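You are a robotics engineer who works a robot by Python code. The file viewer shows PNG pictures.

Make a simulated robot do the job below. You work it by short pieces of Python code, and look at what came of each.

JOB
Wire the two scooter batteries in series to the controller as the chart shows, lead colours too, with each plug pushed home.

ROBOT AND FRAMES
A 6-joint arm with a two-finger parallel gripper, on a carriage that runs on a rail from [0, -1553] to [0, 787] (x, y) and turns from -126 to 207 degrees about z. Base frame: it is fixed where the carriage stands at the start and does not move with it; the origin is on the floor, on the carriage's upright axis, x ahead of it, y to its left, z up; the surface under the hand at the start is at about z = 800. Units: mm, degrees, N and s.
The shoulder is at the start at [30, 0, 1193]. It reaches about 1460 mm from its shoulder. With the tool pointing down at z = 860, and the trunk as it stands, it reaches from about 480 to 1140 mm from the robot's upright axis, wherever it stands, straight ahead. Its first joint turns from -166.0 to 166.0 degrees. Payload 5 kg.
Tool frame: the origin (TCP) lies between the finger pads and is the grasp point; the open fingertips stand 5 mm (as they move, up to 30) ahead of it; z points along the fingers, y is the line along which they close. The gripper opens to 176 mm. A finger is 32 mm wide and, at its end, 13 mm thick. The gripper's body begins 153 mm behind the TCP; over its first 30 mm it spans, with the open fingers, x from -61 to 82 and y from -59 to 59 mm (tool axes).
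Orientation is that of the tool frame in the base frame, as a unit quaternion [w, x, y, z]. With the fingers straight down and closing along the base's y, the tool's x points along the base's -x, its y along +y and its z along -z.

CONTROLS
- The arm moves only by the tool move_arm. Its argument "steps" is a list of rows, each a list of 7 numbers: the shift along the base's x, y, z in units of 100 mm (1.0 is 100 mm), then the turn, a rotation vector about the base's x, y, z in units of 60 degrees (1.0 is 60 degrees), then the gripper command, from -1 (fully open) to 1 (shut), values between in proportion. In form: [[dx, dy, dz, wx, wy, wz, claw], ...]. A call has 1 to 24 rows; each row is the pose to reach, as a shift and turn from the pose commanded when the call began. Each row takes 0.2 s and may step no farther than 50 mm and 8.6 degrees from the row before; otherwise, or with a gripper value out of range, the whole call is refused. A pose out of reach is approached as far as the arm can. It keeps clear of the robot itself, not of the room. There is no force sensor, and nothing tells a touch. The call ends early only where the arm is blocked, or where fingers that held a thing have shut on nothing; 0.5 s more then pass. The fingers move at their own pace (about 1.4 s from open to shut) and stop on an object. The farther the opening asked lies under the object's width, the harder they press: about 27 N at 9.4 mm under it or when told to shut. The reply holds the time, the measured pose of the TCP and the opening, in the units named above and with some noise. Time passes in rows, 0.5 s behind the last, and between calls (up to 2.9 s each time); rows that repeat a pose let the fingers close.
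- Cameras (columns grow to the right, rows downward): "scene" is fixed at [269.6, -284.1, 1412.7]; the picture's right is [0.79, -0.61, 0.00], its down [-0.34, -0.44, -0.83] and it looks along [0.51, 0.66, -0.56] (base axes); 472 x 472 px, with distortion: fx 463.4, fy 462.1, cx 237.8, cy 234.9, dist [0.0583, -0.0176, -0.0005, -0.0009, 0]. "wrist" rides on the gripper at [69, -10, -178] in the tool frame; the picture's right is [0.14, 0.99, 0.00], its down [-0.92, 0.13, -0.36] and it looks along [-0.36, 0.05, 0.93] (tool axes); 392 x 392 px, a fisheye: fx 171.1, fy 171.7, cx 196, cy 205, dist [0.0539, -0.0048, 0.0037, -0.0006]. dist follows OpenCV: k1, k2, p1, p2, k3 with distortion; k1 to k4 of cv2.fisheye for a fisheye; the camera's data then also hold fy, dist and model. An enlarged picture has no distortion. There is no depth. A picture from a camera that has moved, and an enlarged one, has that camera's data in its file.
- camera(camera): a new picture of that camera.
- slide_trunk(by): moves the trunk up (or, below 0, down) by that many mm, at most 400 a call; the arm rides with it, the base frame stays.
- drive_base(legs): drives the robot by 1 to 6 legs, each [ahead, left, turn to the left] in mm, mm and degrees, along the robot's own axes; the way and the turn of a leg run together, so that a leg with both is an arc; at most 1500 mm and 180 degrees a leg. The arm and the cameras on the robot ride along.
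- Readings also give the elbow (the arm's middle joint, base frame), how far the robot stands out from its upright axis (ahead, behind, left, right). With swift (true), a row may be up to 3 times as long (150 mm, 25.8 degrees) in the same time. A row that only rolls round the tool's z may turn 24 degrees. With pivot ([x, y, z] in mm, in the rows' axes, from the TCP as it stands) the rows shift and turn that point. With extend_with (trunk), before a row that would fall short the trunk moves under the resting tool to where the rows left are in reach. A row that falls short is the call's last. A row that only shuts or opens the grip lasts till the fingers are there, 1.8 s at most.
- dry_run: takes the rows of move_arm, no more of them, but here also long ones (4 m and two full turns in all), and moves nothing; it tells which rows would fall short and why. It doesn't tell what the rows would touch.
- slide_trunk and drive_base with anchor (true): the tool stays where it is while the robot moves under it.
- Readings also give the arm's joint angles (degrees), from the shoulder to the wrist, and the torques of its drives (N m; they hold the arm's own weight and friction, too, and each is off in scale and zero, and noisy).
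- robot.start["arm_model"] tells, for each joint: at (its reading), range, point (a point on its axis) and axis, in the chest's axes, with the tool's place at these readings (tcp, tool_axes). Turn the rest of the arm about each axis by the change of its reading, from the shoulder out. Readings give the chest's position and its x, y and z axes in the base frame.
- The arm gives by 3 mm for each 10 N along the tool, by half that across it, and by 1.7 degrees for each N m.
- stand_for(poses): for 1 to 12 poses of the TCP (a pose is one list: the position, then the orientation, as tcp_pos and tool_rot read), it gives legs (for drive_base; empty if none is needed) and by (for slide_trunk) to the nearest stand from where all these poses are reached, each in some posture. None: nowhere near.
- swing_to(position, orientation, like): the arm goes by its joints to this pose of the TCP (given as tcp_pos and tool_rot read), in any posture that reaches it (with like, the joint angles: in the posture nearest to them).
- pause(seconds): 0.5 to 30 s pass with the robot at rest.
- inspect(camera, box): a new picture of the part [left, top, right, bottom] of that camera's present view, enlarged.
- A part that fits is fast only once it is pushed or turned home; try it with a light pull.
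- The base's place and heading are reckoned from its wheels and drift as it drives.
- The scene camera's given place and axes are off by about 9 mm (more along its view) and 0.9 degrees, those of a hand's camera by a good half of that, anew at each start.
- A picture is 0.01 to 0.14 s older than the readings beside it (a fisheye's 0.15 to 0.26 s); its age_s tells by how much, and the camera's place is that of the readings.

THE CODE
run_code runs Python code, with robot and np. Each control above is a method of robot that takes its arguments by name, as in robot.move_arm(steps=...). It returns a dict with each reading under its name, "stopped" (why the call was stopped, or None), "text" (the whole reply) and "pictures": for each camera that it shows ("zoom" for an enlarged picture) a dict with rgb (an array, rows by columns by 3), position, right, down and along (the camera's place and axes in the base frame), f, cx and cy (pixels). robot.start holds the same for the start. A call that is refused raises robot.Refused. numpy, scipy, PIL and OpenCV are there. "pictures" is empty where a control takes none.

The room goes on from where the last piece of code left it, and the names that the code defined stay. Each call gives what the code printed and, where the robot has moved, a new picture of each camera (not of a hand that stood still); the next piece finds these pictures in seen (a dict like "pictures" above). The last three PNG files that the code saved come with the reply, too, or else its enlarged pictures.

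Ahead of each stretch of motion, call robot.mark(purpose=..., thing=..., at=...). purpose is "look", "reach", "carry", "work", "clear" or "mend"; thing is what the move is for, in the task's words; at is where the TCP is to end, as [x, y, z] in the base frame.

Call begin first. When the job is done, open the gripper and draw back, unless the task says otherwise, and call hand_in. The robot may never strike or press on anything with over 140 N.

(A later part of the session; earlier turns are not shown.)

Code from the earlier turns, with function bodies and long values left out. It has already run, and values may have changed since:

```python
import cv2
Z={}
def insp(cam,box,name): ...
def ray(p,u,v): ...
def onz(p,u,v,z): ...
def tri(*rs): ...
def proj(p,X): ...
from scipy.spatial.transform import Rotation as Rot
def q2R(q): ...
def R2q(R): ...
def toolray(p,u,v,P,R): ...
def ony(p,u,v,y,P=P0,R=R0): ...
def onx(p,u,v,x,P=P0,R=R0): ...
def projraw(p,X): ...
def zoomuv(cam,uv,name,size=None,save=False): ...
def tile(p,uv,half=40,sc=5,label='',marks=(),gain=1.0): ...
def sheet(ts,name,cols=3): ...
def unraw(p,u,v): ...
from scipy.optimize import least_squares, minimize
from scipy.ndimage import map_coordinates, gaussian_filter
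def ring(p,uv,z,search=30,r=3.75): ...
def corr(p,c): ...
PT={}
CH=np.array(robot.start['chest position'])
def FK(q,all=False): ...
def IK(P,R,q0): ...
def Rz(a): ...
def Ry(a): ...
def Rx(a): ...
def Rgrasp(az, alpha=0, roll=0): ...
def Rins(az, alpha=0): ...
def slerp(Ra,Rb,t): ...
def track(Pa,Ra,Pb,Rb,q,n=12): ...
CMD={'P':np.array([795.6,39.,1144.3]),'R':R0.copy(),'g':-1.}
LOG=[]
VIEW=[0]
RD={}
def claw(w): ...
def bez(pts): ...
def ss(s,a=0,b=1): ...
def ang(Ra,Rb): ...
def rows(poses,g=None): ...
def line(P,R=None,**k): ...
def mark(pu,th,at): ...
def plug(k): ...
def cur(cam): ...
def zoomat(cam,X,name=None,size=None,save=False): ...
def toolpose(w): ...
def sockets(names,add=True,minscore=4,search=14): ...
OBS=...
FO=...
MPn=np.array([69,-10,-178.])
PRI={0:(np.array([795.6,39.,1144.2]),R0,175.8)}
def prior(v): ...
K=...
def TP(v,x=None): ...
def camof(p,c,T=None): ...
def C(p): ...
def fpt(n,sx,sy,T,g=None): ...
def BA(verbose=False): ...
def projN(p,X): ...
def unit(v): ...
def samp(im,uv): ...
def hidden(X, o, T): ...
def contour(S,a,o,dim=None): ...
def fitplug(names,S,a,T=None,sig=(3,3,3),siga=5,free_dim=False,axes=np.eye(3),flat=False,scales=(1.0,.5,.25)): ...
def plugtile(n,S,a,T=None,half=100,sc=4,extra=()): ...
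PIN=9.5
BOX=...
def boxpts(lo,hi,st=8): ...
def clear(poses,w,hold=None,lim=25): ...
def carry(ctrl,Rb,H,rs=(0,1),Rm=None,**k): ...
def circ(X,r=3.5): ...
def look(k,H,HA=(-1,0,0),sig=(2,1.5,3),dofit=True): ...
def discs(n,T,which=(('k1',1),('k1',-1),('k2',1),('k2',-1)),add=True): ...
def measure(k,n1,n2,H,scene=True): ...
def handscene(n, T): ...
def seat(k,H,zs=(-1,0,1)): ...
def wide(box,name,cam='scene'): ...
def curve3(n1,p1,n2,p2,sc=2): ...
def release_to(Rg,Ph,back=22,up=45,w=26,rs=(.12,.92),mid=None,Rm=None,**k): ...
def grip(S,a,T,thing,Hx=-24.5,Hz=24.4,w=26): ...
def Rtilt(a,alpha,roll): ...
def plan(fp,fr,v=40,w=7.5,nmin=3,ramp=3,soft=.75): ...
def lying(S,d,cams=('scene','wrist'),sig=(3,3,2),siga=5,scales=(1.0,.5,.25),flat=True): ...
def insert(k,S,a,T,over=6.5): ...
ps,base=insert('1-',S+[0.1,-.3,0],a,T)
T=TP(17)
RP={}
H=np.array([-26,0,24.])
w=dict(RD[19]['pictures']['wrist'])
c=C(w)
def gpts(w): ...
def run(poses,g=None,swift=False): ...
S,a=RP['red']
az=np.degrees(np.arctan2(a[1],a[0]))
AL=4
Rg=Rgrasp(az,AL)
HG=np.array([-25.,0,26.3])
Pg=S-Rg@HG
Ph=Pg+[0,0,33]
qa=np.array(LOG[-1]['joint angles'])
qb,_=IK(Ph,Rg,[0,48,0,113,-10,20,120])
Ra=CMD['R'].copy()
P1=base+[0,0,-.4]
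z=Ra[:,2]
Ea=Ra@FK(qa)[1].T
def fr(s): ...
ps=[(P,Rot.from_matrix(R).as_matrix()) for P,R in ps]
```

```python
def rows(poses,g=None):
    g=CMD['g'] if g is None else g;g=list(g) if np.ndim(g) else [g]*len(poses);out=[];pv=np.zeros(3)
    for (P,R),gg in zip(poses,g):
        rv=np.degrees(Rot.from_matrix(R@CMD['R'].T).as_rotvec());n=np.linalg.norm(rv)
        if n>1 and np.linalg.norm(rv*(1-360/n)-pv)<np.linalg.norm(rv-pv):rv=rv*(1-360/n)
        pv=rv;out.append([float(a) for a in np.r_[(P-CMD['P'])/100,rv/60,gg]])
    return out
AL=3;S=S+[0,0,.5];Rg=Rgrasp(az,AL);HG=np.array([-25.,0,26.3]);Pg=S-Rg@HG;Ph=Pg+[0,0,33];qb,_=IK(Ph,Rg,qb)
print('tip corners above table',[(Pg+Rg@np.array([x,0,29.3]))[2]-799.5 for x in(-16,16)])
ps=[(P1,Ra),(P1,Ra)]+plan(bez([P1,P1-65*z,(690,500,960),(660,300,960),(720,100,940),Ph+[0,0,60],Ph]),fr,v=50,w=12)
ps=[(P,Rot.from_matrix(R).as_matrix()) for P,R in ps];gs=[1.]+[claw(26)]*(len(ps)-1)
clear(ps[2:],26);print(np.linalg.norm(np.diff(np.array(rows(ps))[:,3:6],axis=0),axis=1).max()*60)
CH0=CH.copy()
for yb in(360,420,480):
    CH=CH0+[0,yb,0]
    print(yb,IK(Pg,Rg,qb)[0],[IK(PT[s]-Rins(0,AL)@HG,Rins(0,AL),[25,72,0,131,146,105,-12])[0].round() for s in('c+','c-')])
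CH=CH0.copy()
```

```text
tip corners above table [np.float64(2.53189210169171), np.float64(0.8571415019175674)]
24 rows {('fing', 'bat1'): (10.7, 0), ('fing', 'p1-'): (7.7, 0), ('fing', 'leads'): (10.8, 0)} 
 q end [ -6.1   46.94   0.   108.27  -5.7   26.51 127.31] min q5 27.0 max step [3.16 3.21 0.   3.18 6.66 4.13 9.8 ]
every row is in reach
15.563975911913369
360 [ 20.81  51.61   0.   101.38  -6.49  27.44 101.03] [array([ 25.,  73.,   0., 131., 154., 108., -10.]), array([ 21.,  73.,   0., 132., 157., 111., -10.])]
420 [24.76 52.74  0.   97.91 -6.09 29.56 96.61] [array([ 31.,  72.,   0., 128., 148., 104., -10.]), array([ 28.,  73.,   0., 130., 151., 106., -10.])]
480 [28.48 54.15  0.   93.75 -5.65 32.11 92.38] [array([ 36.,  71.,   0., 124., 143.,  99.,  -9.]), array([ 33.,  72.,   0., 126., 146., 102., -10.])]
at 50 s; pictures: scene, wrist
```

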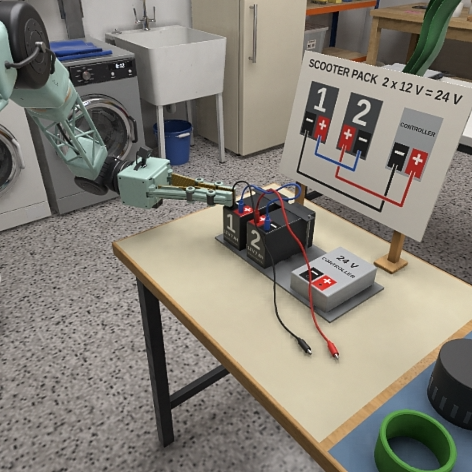

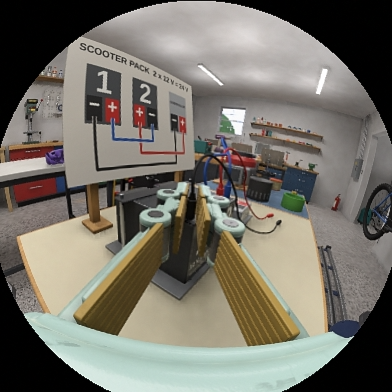

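```python
mark('clear','black lead, plug in battery 1 -',ps[1][0]);r=run(ps[:2],gs[:2])
mark('reach','red lead, plug for controller +',Pg);r=run(ps[2:],gs[2:],swift=True)
S,a,T=lying(RP['red'][0],RP['red'][1],sig=(3,3,1.5),flat=False);print(a)
wide([215,168,293,246],'sw');pass
```

```text
2 rows; t 51.2 stopped None tcp [817.0, 456.5, 924.5] err [ 0.78 -0.15 -0.75] rot err [-0.03  0.14 -0.02] width 26.0 q [-50.4, 78.7, 0.0, 65.2, -75.0, 101.1, -34.7] tq [-0.19, -89.82, 4.24, -14.59, -2.06, 2.44, 0.51]
24 rows; t 56.3 stopped None tcp [762.8, 62.8, 863.8] err [1.37 0.02 0.35] rot err [-0.   -0.03 -0.02] width 26.0 q [-6.0, 47.0, 0.0, 108.2, -5.4, 26.5, 126.8] tq [-0.82, -74.55, 4.99, -11.65, -0.08, -0.4, 0.33]
shoulder [749.85  39.29 804.99] az -116.4 in tool [-23.77  -1.03  58.99] [-1.   -0.01  0.05] hand-cmd [ 1.14  0.08 -0.77]
[-0.44 -0.9   0.  ]
at 56 s; pictures: scene, wrist, a.png, sw.png
```

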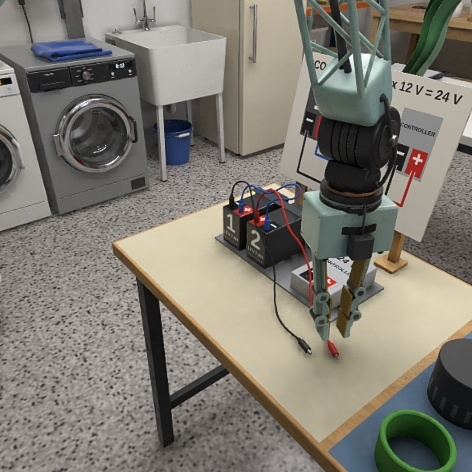

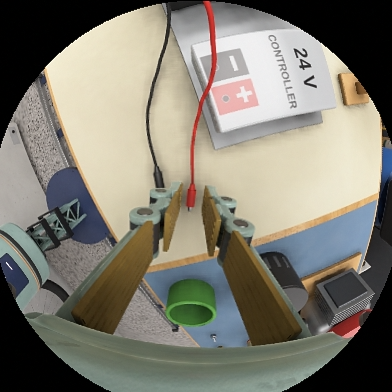

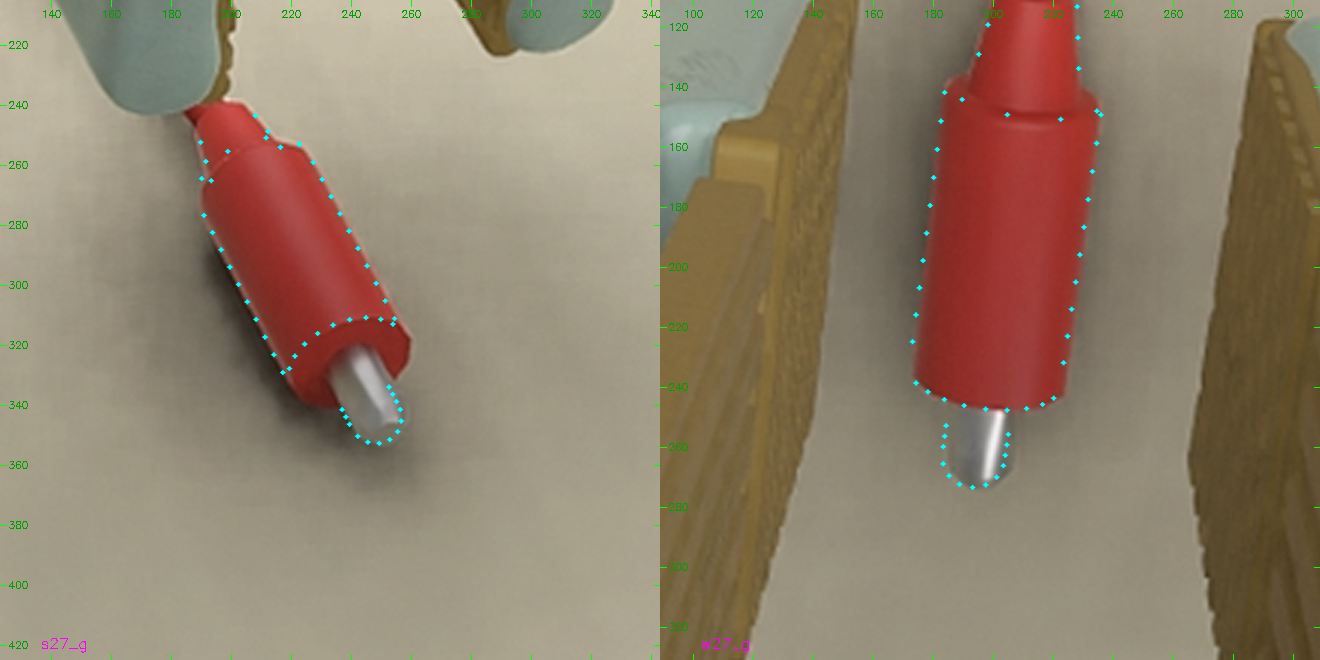

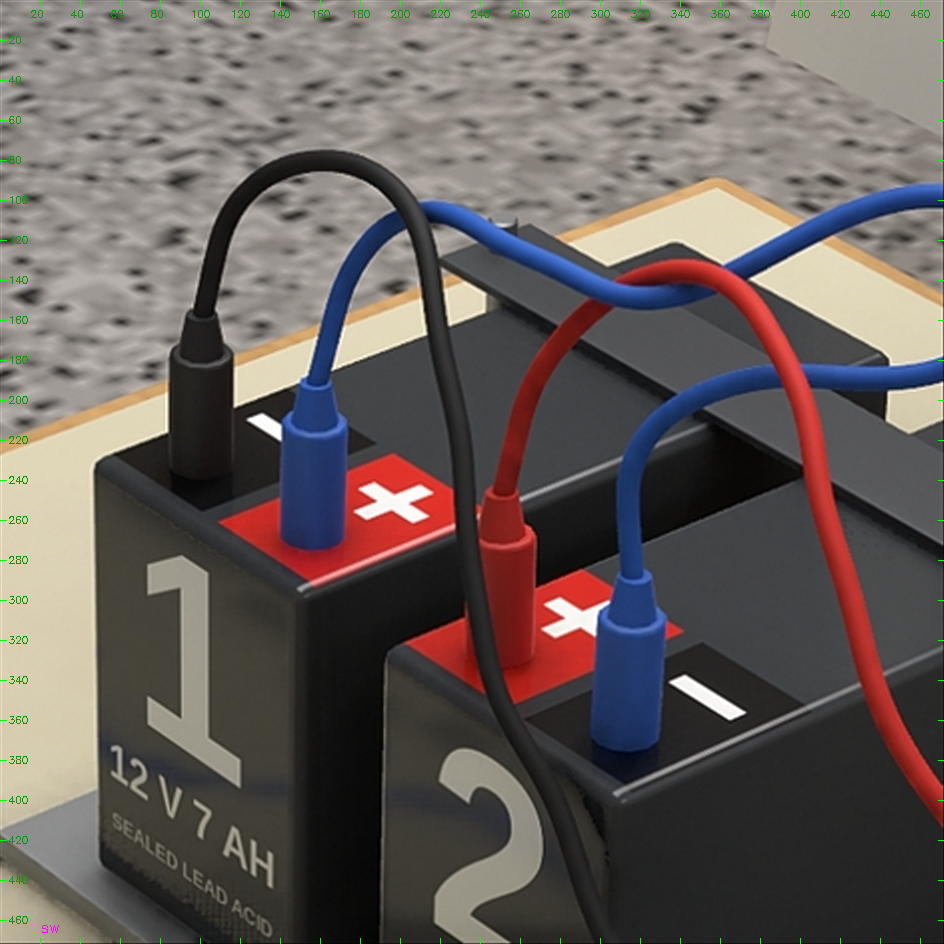

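```python
ts=sockets(['c+'],minscore=5);print(discs(zoomat('scene',T[0]-40*T[1][:,2],'h'),T));BA()
mark('reach','red lead, plug for controller +',Pg)
r=robot.drive_base(legs=[[0,400,0]],anchor=True);print(r['text'])
VIEW[0]+=1;RD[VIEW[0]]=r;LOG.append(r)
```

```text
c+ [-3.26  1.6 ] 3.54 8.1
[]
cost 33.3 scene [  0.55  -2.07 -21.69   0.78   0.71   0.16] wrist [ 2.9   1.34 10.44  0.29  0.12  0.38] finger [ 16.79  17.83 -40.83  18.98 -90.9   15.2  -36.25  -1.62] view 27 [ 0.44  0.01  0.09  0.   -0.01 -0.02 24.34  0.  ]
  1- [828.64 437.42 899.44] [0.33 0.38 0.3 ]
  1+ [828.59 403.54 899.42] [0.32 0.36 0.3 ]
  2+ [828.57 349.5  899.41] [0.27 0.27 0.3 ]
  2- [828.55 315.49 899.44] [0.27 0.25 0.3 ]
  c- [828.61 188.54 849.15] [0.33 0.31 0.41]
  c+ [828.66 154.67 849.13] [0.31 0.3  0.41]
[]
t: 64.7
tcp_pos: [762.2, 61.4, 862.0]
tool_rot: [0.014, 0.847, 0.532, -0.021]
width: 25.7
joint angles: [23.6, 50.0, 0.0, 99.1, -5.5, 31.2, 97.1]
joint torques: [-1.92, -77.38, 4.3, -12.88, -0.12, -0.37, 0.17]
elbow: [511.5, 187.2, 1572.1]
trunk travel left (down, up): [-160.0, 190.0]
robot x, y, heading: [-0.5, 398.2, -0.1]
stands out: [838.0, 247.0, 620.0, 2181.0]
chest position: [-1.8, 397.1, 1192.3]
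chest axes: [[1.0, 0.0015, 0.0], [-0.0015, 1.0, 0.0], [0.0, 0.0, 1.0]]
at 65 s; pictures: scene, wrist, 286_zoom.png, 288_zoom.png
```

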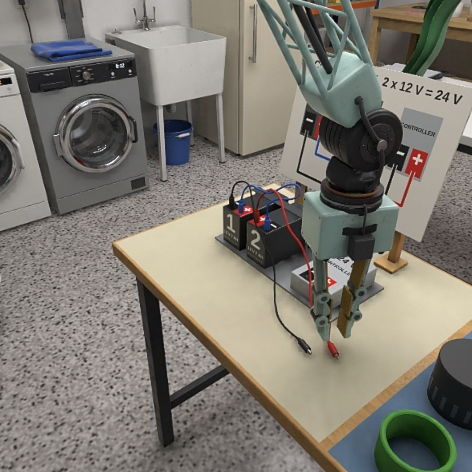

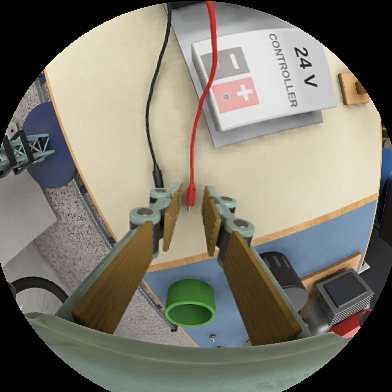

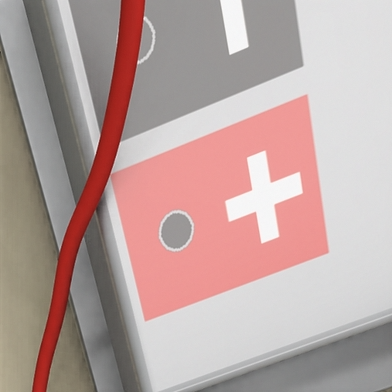

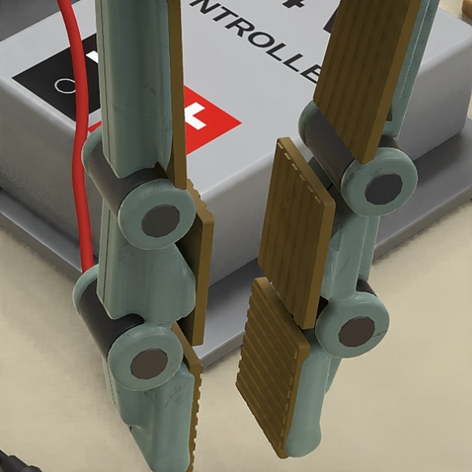

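```python
CH=np.array(LOG[-1]['chest position']);V0=VIEW[0];OFF=np.zeros(4)
def prior(v):
    if v not in PRI:
        assert v==VIEW[0];r=RD[v];w=cur('wrist');R=toolpose(w)[1];Pc=w['position']-R@MPn;Pf,Rf=FK(r['joint angles']);A=np.array(r['chest axes']).T;Pf=A@(Pf-CH)+np.array(r['chest position'])
        PRI[v]=((Pc+Pf+np.array(r['tcp_pos']))/3,Rot.from_matrix([R,q2R(r['tool_rot']),A@Rf]).mean().as_matrix(),r['width'])
    return PRI[v]
def adv(w): return 23.5+(w-12)*.065
def TP(v,x=None):
    P,R,w=prior(v);x=K['v'].get(v,np.r_[OFF[:3],0,0,OFF[3],adv(w),0] if v>=V0 else np.r_[np.zeros(6),adv(w),0]) if x is None else x
    return P+x[:3],Rot.from_rotvec(np.radians(x[3:6])).as_matrix()@R,w/2+x[7],x[6]
def discs(n,T,which=(('k1',1),('k1',-1),('k2',1),('k2',-1)),add=True,search=10):
    c=C(n);im=c['rgb'].astype(float);g=((im[:,:,1]-im[:,:,0])/(im[:,:,1]+im[:,:,0]+20))[:,:,None]*100;g=gaussian_filter(g,(.7,.7,0));a=np.linspace(0,2*np.pi,48,endpoint=False);out=[]
    sx=1 if (c['position']-T[0])@T[1][:,0]>0 else -1
    for k,sy in which:
        X=fpt(k,sx,sy,T);u0=proj(c,X);o=projN(c,X+5.1*(np.outer(np.cos(a),T[1][:,1])+np.outer(np.sin(a),T[1][:,2])))-u0
        if (u0+1.2*o).min()<0 or (u0+1.2*o).max()>im.shape[0]-1:continue
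        sc=lambda x:-np.mean(np.tanh((samp(g,u0+x[:2]+o*x[2]*1.12)-samp(g,u0+x[:2]+o*x[2]*.88))/8))
        x0=np.array(min(([i,j,1.] for i in range(-search,search+1,2) for j in range(-search,search+1,2)),key=lambda x:sc(np.array(x))))
        s=minimize(sc,x0,method='Nelder-Mead',options={'initial_simplex':np.vstack([x0,x0+np.diag([1,1,.05])])})
        ok=-s.fun>.4 and abs(s.x[2]-1)<.12;out.append((k,sy,s.x,float(round(-s.fun,2))))
        if ok and add:FO.append((k,n,*(u0+s.x[:2]),sx,sy))
    return out
def BA(verbose=False):
    ob=[o for o in OBS if Z[o[1]]['view']>=V0];fo=[o for o in FO if Z[o[1]]['view']>=V0];views=sorted({Z[o[1]]['view'] for o in ob+fo})
    def xv(x,i): return x[4+8*i:12+8*i]+np.r_[x[:3],0,0,x[3],adv(PRI[views[i]][2]),0]
    def f(x,lab=False):
        T={v:TP(v,xv(x,i)) for i,v in enumerate(views)};r=[]
        for n,pn,u,v,s in ob:r+=list((proj(camof(Z[pn],K['wrist'],T[Z[pn]['view']]),PT[n])-[u,v])/s)
        for n,pn,u,v,sx,sy in fo:r+=list(proj(C(pn),fpt(n,sx,sy,T[Z[pn]['view']]))-[u,v])
        return np.r_[r,x[:4]/[5,5,1.5,.3],x[4:]/np.tile([.55]*3+[.1]*3+[.3,.2],len(views))]
    s=least_squares(f,np.zeros(4+8*len(views)),loss='soft_l1',f_scale=2);OFF[:]=s.x[:4]
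    for i,v in enumerate(views):K['v'][v]=xv(s.x,i)
    print('cost',round(s.cost,1),'base offset',OFF,'view',K['v'][views[-1]])
T=TP(VIEW[0]);ts=sockets(['c+'],minscore=5,search=20);print(discs(zoomat('scene',T[0]-40*T[1][:,2],'h'),T));BA()
S,a,T=lying(RP['red'][0],RP['red'][1],sig=(3,3,1.5));print('rot',np.degrees(Rot.from_matrix(T[1]@CMD['R'].T).as_rotvec()))
```

```text
c+ [-3.95 -0.75] 3.56 7.9
[('k1', 1, array([4.3 , 0.87, 1.04]), 0.81), ('k1', -1, array([2.38, 0.87, 1.04]), 0.78), ('k2', 1, array([4.31, 0.05, 1.07]), 0.61), ('k2', -1, array([1.93, 0.2 , 1.06]), 0.66)]
cost 1.4 base offset [ 0.9  -0.4  -0.31  0.01] view [ 0.91 -0.4  -0.35 -0.    0.    0.02 24.43  0.23]
shoulder [749.77  39.34 804.88] az -116.5 in tool [-22.32  -2.    58.2 ] [-1.   -0.01  0.05] hand-cmd [ 1.14 -1.64 -1.56]
rot [ 0.13 -0.04  0.24]
at 65 s; pictures: a.png
```

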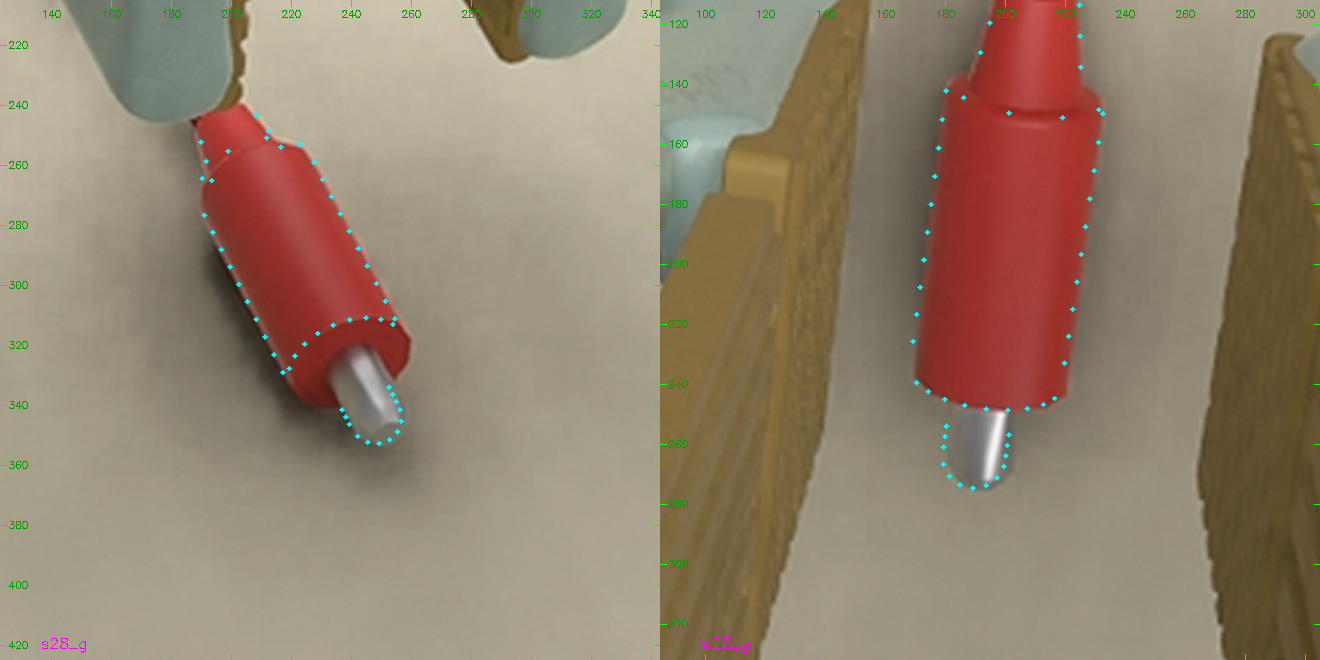

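```python
def grip2(S,a,T,thing,H,socks,w=26):
    at=T[1].T@a;dy=np.degrees(np.arctan2(-at[1],-at[0]));dR=Rot.from_rotvec(np.radians(dy)*T[1][:,2]).as_matrix()
    Pt=S-dR@T[1]@H;ps=line(CMD['P']+Pt-T[0],dR@CMD['R'],v=24);n=len(ps)
    mark('reach',thing,ps[-1][0]);r=run(ps+[ps[-1]],[claw(w)]*n+[1.0])
    T=TP(VIEW[0]);sockets(socks,minscore=5,search=20);print(discs(zoomat('scene',T[0]-40*T[1][:,2],'h'),T));BA()
    S,a,T=lying(S,a,sig=(2,2,1),flat=False,siga=2)
    return T[1].T@(S-T[0]),T[1].T@a,T
H,HA,T=grip2(S,a,T,'red lead, plug for controller +',np.array([-25,0,26.2]),['c+'])
```

```text
5 rows; t 66.5 stopped None tcp [761.0, 62.2, 830.1] err [ 0.66 -2.3  -1.26] rot err [0.05 0.15 0.38] width 12.6 q [23.5, 52.3, 0.0, 99.2, -5.9, 28.9, 98.1] tq [-0.02, -76.73, 4.61, -12.84, -0.14, -0.52, 0.45]
c+ [0.68 3.14] 3.53 7.7
[('k1', 1, array([-2.25, -0.7 ,  1.05]), 0.76), ('k1', -1, array([ 0.77, -1.27,  1.05]), 0.67), ('k2', 1, array([-2.16, -1.18,  1.06]), 0.73), ('k2', -1, array([ 0.61, -1.38,  1.04]), 0.83)]
cost 3.1 base offset [ 0.96 -0.18 -0.3   0.06] view [ 1.    0.02 -0.26 -0.    0.01  0.08 23.53 -0.28]
shoulder [749.17  39.56 805.32] az -118.5 in tool [-24.84  -0.65  25.06] [-1.   -0.04  0.05] hand-cmd [ 1.01 -1.86 -2.27]
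at 67 s; pictures: scene, wrist, a.png
```

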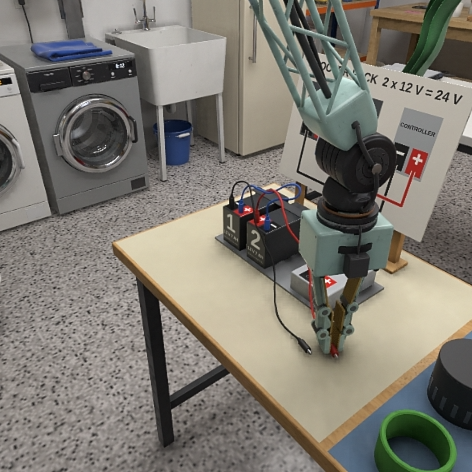

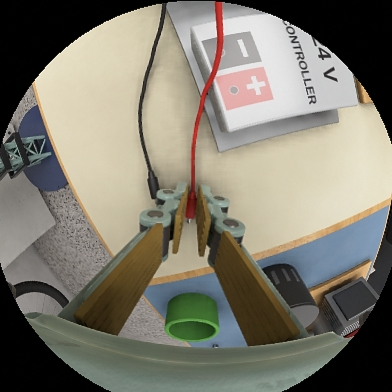

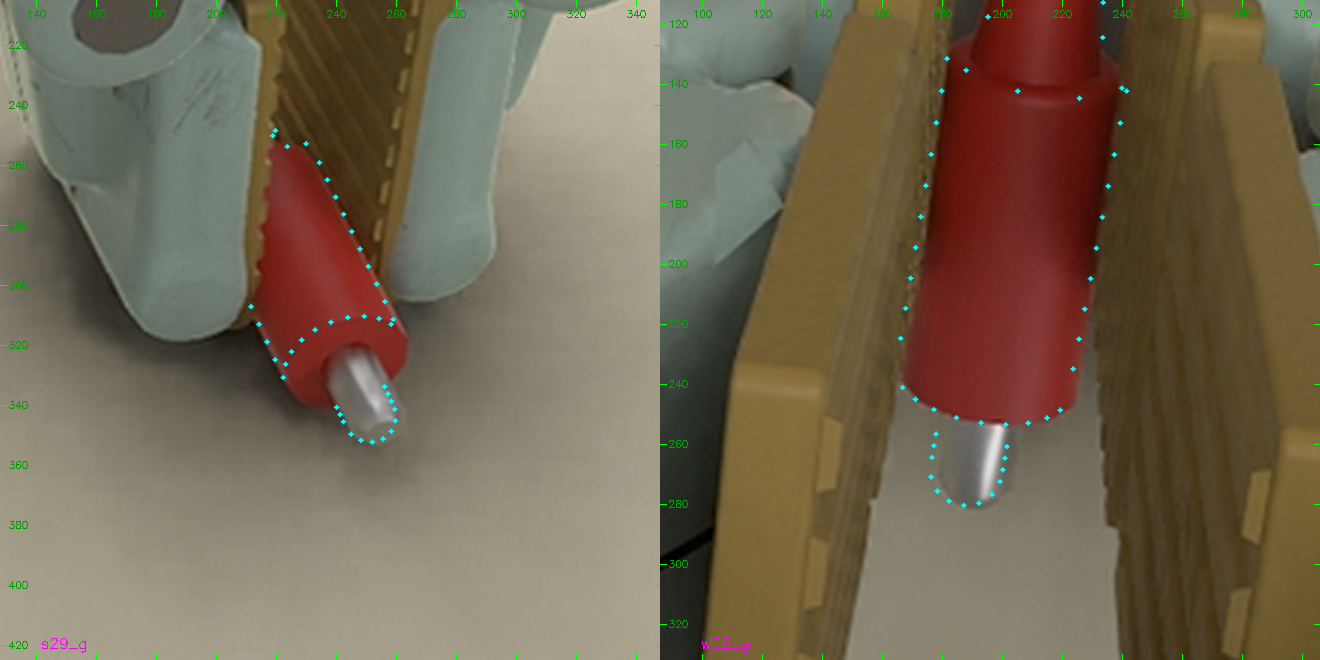

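```python
H=np.array([-24.95,.05,25.35]);HA=np.array([-np.cos(np.radians(3)),0,np.sin(np.radians(3))])
ER=T[1]@CMD['R'].T;print(np.degrees(Rot.from_matrix(ER).as_rotvec()))
# re-base the book-keeping of the commanded pose after the drive
CMD['P']=CMD['P']+np.array([.7,-1.8,-1.3]);CMD['R']=Rz(.33)@CMD['R']
def carryq(ctrl,Rb,H,qseed,rs=(0,1),**k):
    Ra=CMD['R'].copy();f=bez([CMD['P']+Ra@H]+list(ctrl));qa=np.array(LOG[-1]['joint angles']);qb,_=IK(f(1)-Rb@H,Rb,qseed);Ea=Ra@FK(qa)[1].T;Eb=Rb@FK(qb)[1].T
    def fr(s):
        t=np.clip((s-rs[0])/(rs[1]-rs[0]),0,1);t=.5*t+.5*ss(t)
        Rj=Rot.from_matrix(slerp(Ea,Eb,t)@FK(qa+(qb-qa)*t)[1]).as_matrix();return slerp(slerp(Ra,Rb,t),Rj,MIX)
    return plan(lambda s:f(s)-fr(s)@H,fr,**k)
tgt=PT['c+']+[0,0,PIN+6]
for MIX in(0,.5,.8):
    ps=carryq([(750,50,870),(775,115,900),tgt+[-20,-8,25],tgt],Rins(0,3),H,[28,72,0,129,150,105,-10],rs=(.04,.88),v=32);clear(ps,12,H,lim=40)
```

```text
[0.16 0.12 0.44]
18 rows {('fing', 'table'): (12.1, 0), ('fing', 'plate'): (38.0, 0), ('plug', 'table'): (10.2, 0), ('fing', 'ctrl'): (24.4, 17), ('plug', 'ctrl'): (5.8, 17), ('fing', 'leads'): (29.4, 17), ('body', 'table'): (39.2, 17)} 
 q end [ 28.64  70.68   0.   129.77 150.32 104.9   -9.97] min q5 19.0 max step [ 2.    4.2   0.    3.31 24.48  9.85 21.73]
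every row is in reach
21 rows {('fing', 'table'): (11.9, 0), ('fing', 'plate'): (38.0, 0), ('plug', 'table'): (10.0, 0), ('fing', 'ctrl'): (24.4, 20), ('plug', 'ctrl'): (5.8, 20), ('fing', 'leads'): (29.4, 20), ('body', 'table'): (39.2, 20)} 
 q end [ 28.64  70.68   0.   129.77 150.32 104.9   -9.97] min q5 29.0 max step [3.84 2.66 0.   4.05 9.53 8.26 8.14]
every row is in reach
24 rows {('fing', 'table'): (12.0, 0), ('fing', 'plate'): (38.0, 0), ('plug', 'table'): (10.1, 0), ('fing', 'ctrl'): (24.4, 23), ('plug', 'ctrl'): (5.8, 23), ('fing', 'leads'): (29.4, 23), ('body', 'table'): (39.2, 23)} 
 q end [ 28.64  70.68   0.   129.77 150.32 104.9   -9.97] min q5 29.0 max step [3.92 1.58 0.   5.15 9.6  8.88 8.53]
every row is in reach
at 67 s; pictures: scene, wrist
```

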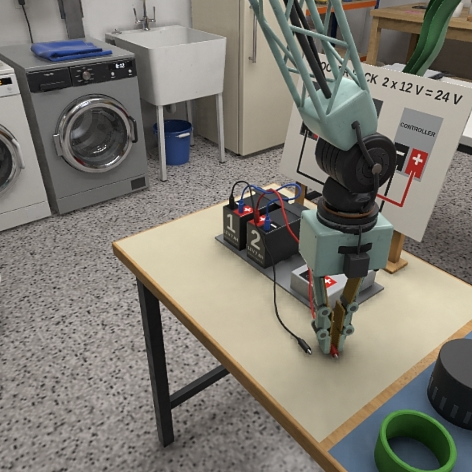

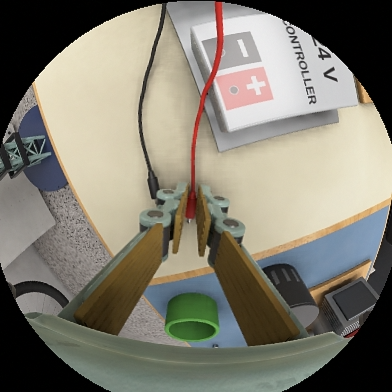

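```python
MIX=.5;tg=tgt-[.3,0,-.7]
ps=carryq([(750,50,870),(775,115,900),tg+[-20,-8,25],tg],Rins(0,3),H,[28,72,0,129,150,105,-10],rs=(.04,.88),v=32)
mark('carry','red lead, plug for controller +',ps[-1][0]);r=run(ps,swift=max(np.linalg.norm(np.diff(np.array(rows(ps))[:,3:6],axis=0),axis=1))*60>8.5)
n1,n2=look('c+',H,HA)
```

```text
21 rows; t 71.2 stopped None tcp [803.5, 154.4, 892.5] err [-0.85 -0.32  0.93] rot err [ 0.16 -0.25 -0.17] width 12.6 q [28.8, 70.8, 0.0, 130.0, 150.3, 105.4, -10.0] tq [-0.09, -70.77, 4.31, 1.47, -0.64, 2.83, 0.26]
discs [('k1', 1, array([-2.76, -0.05,  1.01]), 0.54), ('k1', -1, array([0.32, 1.47, 1.01]), 0.51), ('k2', 1, array([-2.74, -0.17,  1.04]), 0.49), ('k2', -1, array([-0.4 ,  1.08,  1.03]), 0.5)]
at 71 s; pictures: scene, wrist, b.png, a.png
```

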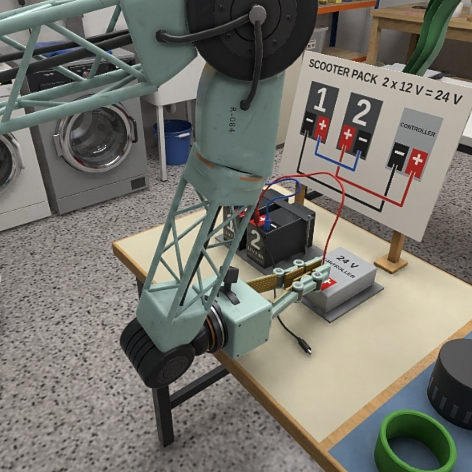

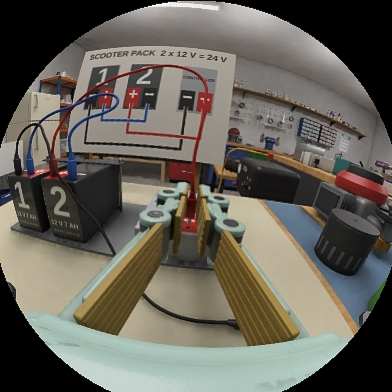

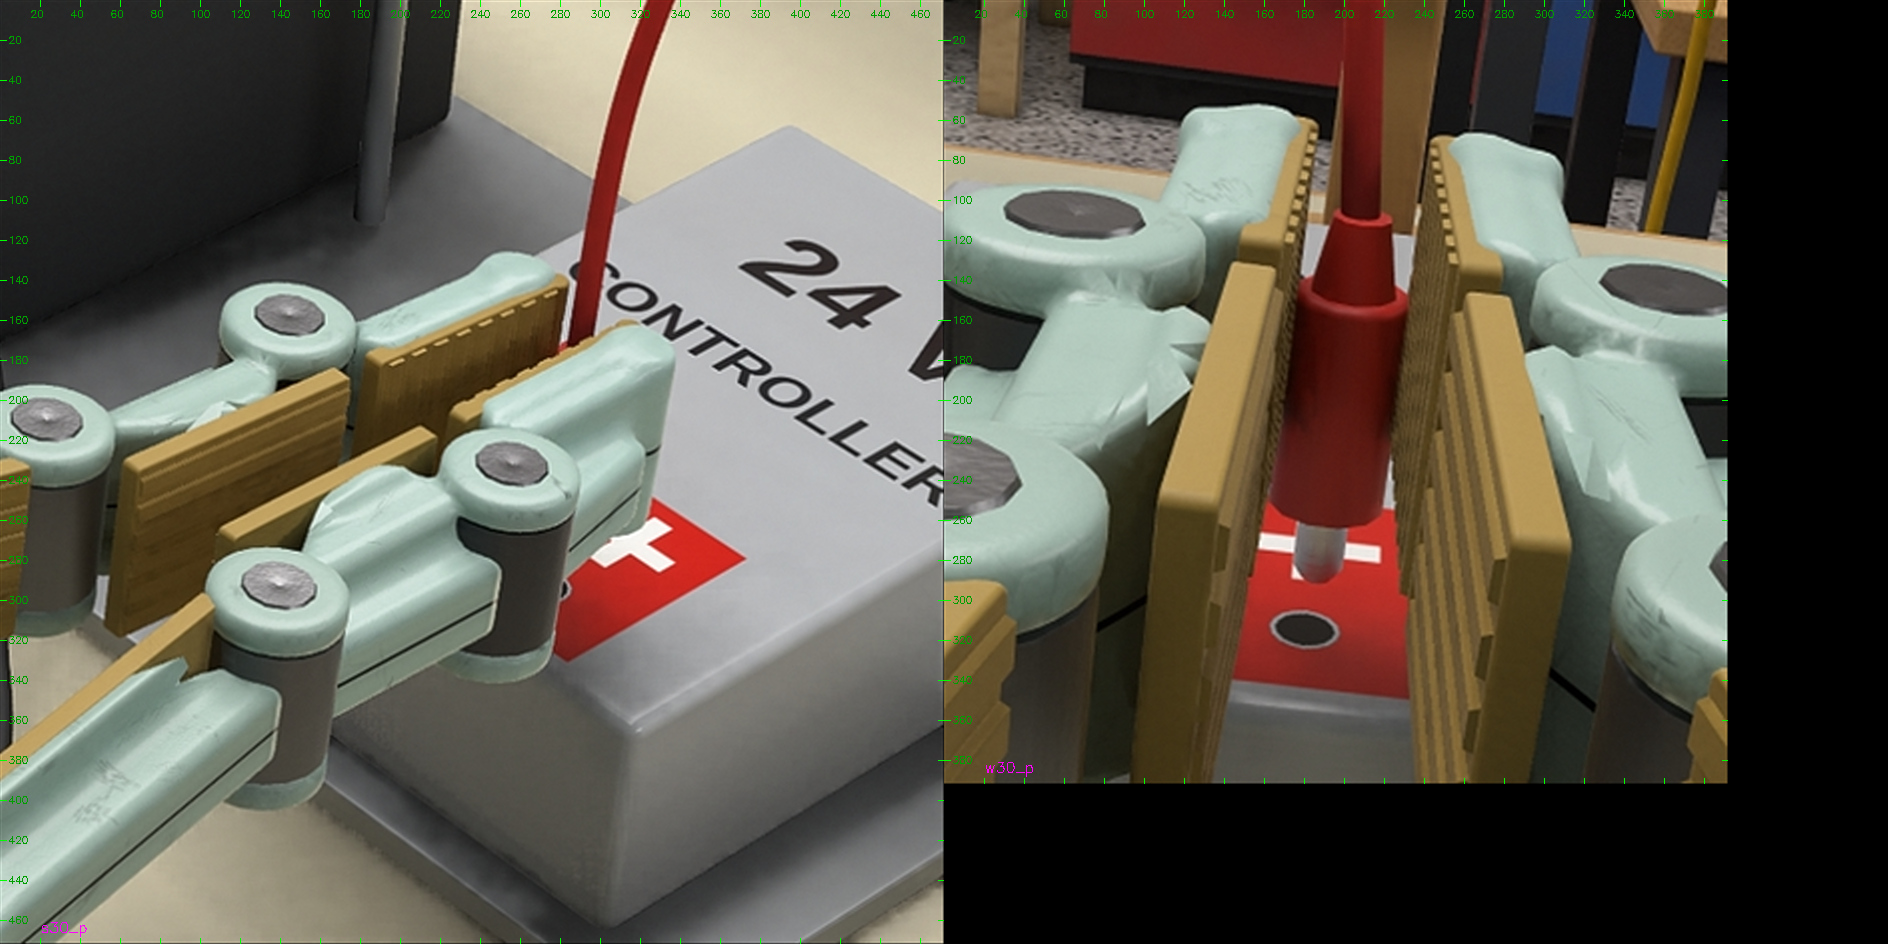

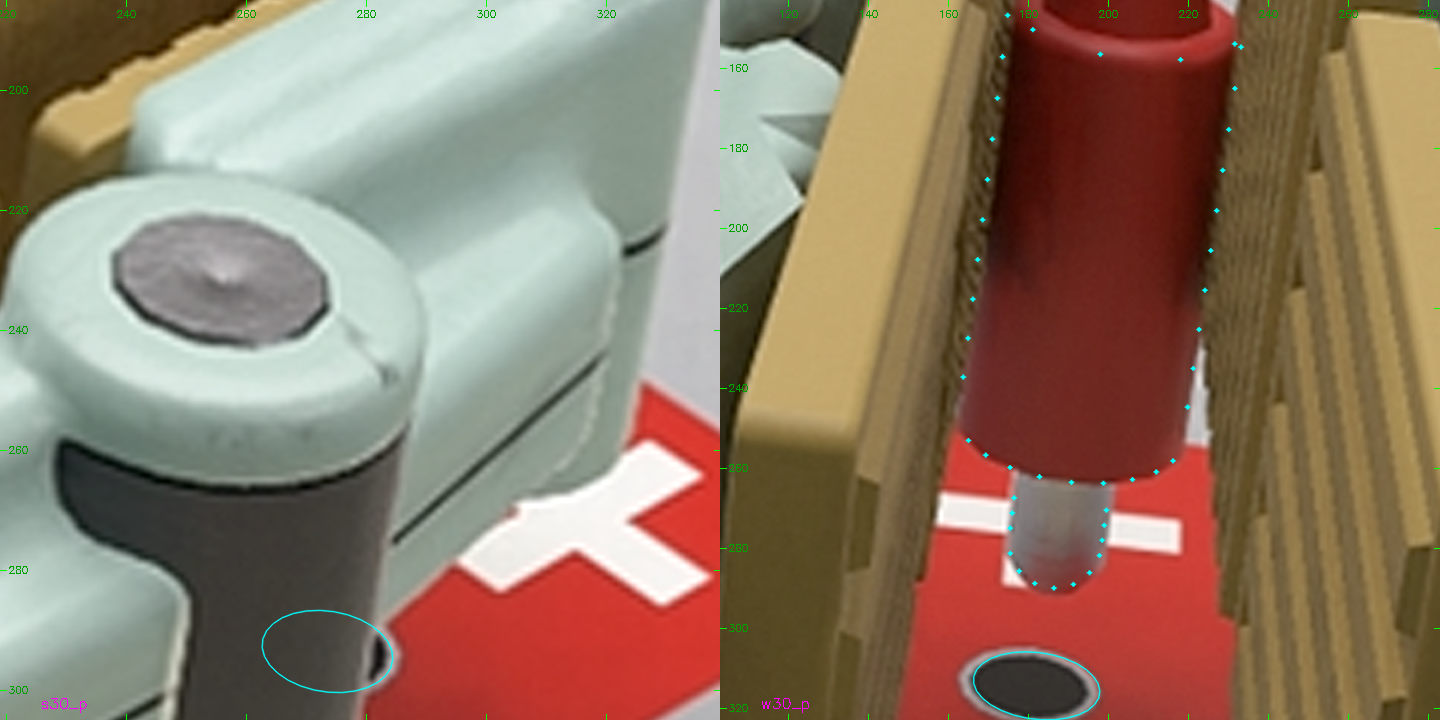

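```python
def measure2(k,n2,H,HA):
    c=C(n2);uv,rr,s=ring(c,proj(c,PT[k]),PT[k][2],16,3.5);print('ring',uv,rr,s)
    if s>3 and not any(o[1]==n2 for o in OBS):OBS.append((k,n2,*uv,.5))
    BA();T=TP(VIEW[0])
    S,a=fitplug([n2],T[0]+T[1]@H,T[1]@HA,T,sig=(2,1,.1),axes=T[1],siga=.5,scales=(.5,.25))
    print('in hand',T[1].T@(S-T[0]),T[1].T@a,'axis',a,'ball - socket',S+7.1*a-PT[k],'shoulder - socket',S-PT[k],'hand-cmd',T[0]-CMD['P'])
    sheet([plugtile(n2,S,a,T,100,4,[circ(PT[k])])],'a',1)
    return S,a,T
S,a,T=measure2('c+',n2,H,HA)
ps,base=insert('c+',S,a,T);clear(ps,12)
```

```text
ring [180.13 314.38] 3.5367261475849543 8.976033373259659
cost 6.2 base offset [ 0.73 -0.31 -0.08  0.02] view [ 0.39 -0.51  0.08 -0.02 -0.03 -0.02 23.33 -0.32]
in hand [-25.14   0.15  25.36] [-1.    0.    0.04] axis [-0.  0. -1.] ball - socket [-1.11 -0.45  9.48] shoulder - socket [-1.08 -0.45 16.58] hand-cmd [-0.88 -0.36  0.49]
7 rows {('fing', 'ctrl'): (2.0, 6), ('body', 'table'): (16.3, 6)} 
 q end [ 28.56  72.95   0.   128.25 150.27 105.73 -10.34] min q5 105.0 max step [0.24 0.4  0.   0.44 0.07 0.28 0.08]
every row is in reach
at 71 s; pictures: scene, wrist, a.png
```

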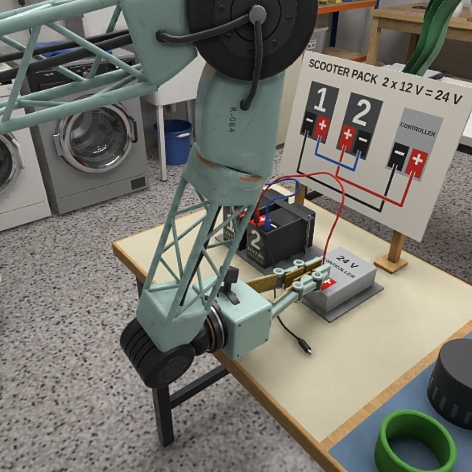

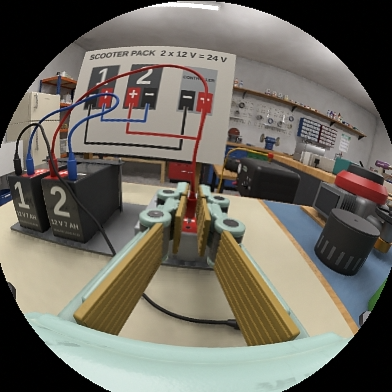

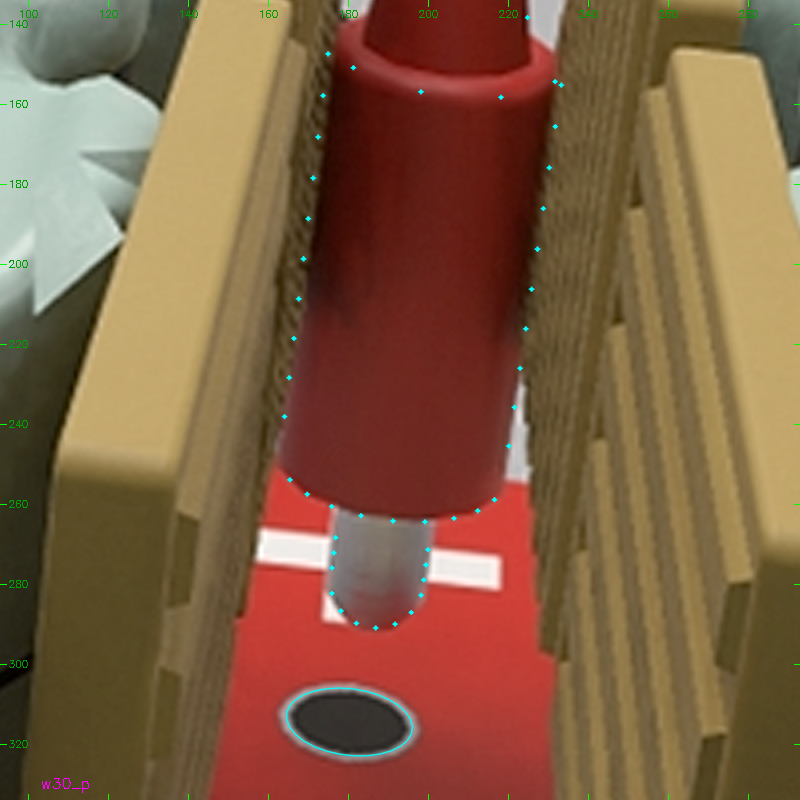

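```python
H=T[1].T@(S-T[0])
mark('work','red lead, plug into controller +',ps[-1][0]);r=run(ps);seat('c+',H)
```

```text
7 rows; t 72.7 stopped None tcp [805.0, 155.2, 875.2] err [-0.36  0.03  6.78] rot err [ 0.08 -0.89 -0.25] width 12.6 q [28.7, 73.1, 0.0, 128.4, 150.1, 107.0, -10.4] tq [-2.43, -56.22, 5.06, 5.42, 0.05, -3.2, 0.39]
shoulder - socket [ 1.33  0.25 -0.45] scene shift [-2.94  2.92]  in hand [-24.37   0.19  25.38] was [-25.14   0.15  25.36] hand-cmd [ 0.04 -0.04  5.42]
at 73 s; pictures: scene, wrist, a.png
```

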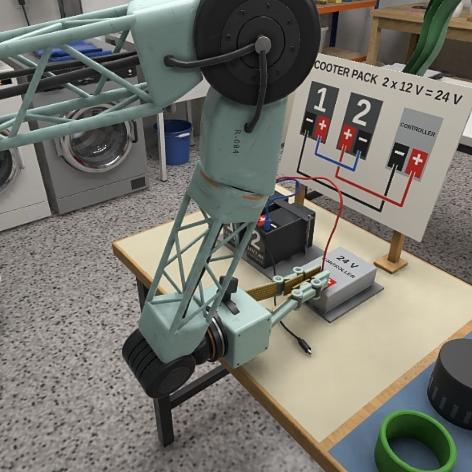

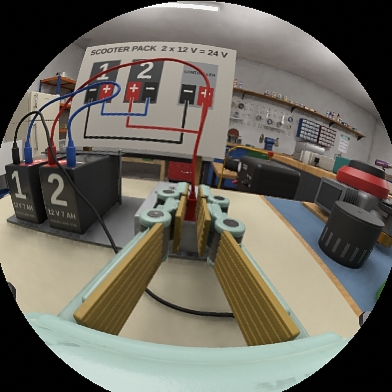

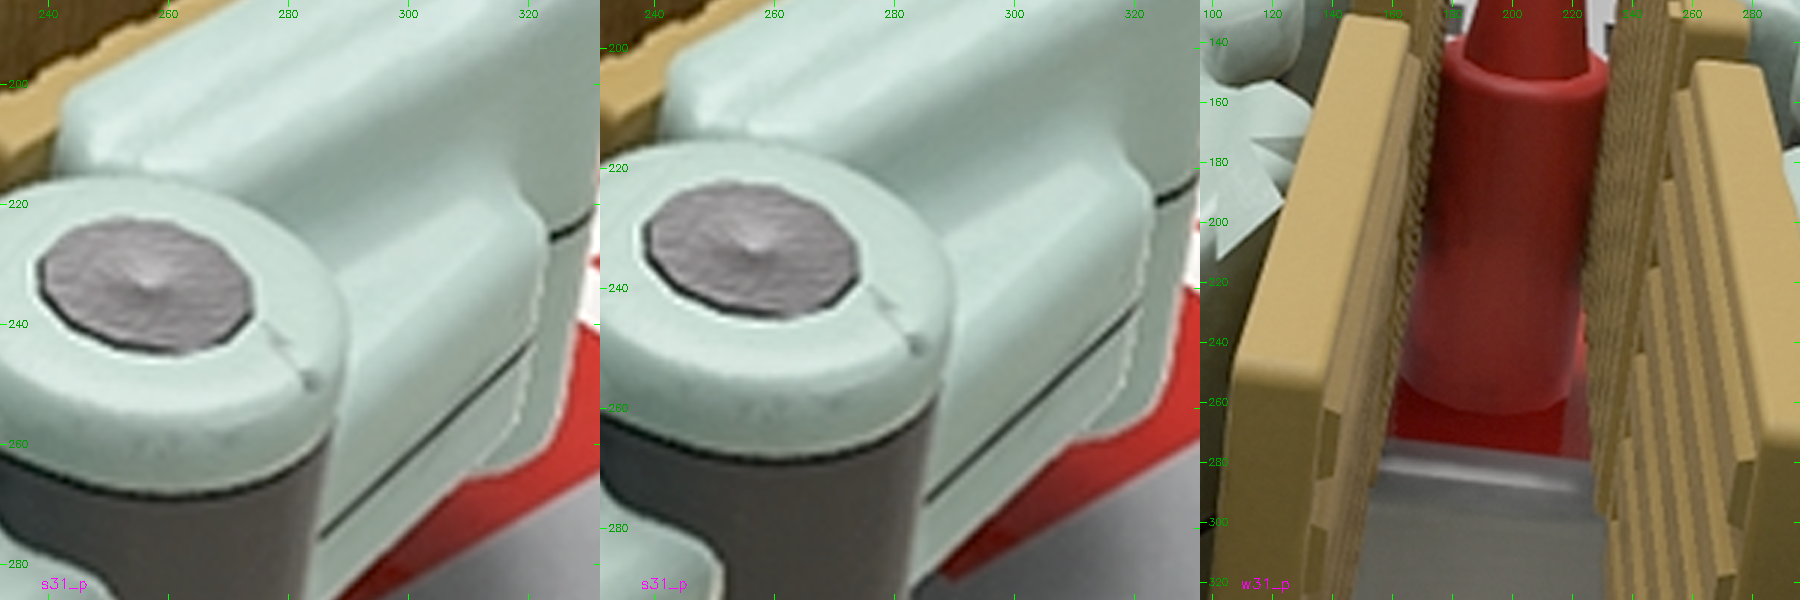

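```python
R=CMD['R'];ps=[(base+[-.3,0,z],R) for z in(-2.5,.5)]
mark('work','red lead, light pull at controller +',ps[-1][0]);r=run(ps);seat('c+',H)
S,a=RP['blk'];n=zoomat('scene',S-10*a,'rb');S,a=fitplug([n],S,a,None,sig=(3,3,.05),flat=True);RP['blk']=(S,a);az=np.degrees(np.arctan2(a[1],a[0]));print(S,az)
sheet([plugtile(n,S,a,None,90,4)],'b',1)
Rg=Rgrasp(az,3);HG=np.array([-25.5,0,26.4]);Pg=S-Rg@HG;Ph=Pg+[0,0,27]
P1=base+[-.3,0,-1.3];Ra=CMD['R'].copy();keep=CMD['P'].copy();CMD['P']=P1;Hh=np.array([0,0,26.]);E=Ph+Rg@Hh
ps=[(P1,Ra),(P1,Ra)]+carryq([P1+Ra@Hh+[-70,0,3],(735,135,890),E+[0,0,40],E],Rg,Hh,[20,51,0,105,-8,25,85],rs=(.1,.94),v=32);CMD['P']=keep
gs=[1.]+[claw(26)]*(len(ps)-1);BOX['pc+']=([822,148,849],[835,161,950]);clear(ps[2:],26)
print(np.array([P+28*R[:,2] for P,R in ps]).round())
```

```text
2 rows; t 73.4 stopped None tcp [805.5, 155.1, 875.6] err [ 0.44 -0.07  0.18] rot err [ 0.16 -0.08 -0.17] width 12.6 q [28.8, 72.4, 0.0, 128.8, 150.3, 105.9, -10.2] tq [-1.2, -71.08, 4.27, 2.28, -1.31, 3.23, 0.56]
shoulder - socket [ 1.27 -0.4  -0.24] scene shift [-4.02  2.43]  in hand [-24.52   0.27  25.38] was [-25.14   0.15  25.36] hand-cmd [ 0.69 -0.65 -0.82]
[719.49  77.34 805.  ] -102.35515820285447
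22 rows {('fing', 'ctrl'): (7.8, 0), ('fing', 'pc+'): (6.0, 0), ('body', 'table'): (22.0, 0)} 
 q end [ 21.53  47.78   0.   106.88  -7.02  25.03  87.18] min q5 25.0 max step [ 4.84  2.62  0.    3.45 10.26  8.24  7.17]
every row is in reach
[[833. 155. 872.]
 [833. 155. 872.]
 [823. 155. 873.]
 [804. 154. 874.]
 [789. 151. 876.]
 [779. 149. 877.]
 [772. 147. 877.]
 [765. 144. 878.]
 [760. 142. 878.]
 [755. 139. 877.]
 [751. 137. 877.]
 [748. 134. 876.]
 [745. 132. 875.]
 [742. 129. 874.]
 [739. 126. 873.]
 [736. 123. 871.]
 [734. 120. 868.]
 [732. 117. 866.]
 [730. 113. 862.]
 [728. 110. 857.]
 [726. 106. 850.]
 [725. 103. 841.]
 [725. 102. 832.]
 [725. 102. 829.]]
at 73 s; pictures: scene, wrist, a.png, b.png
```

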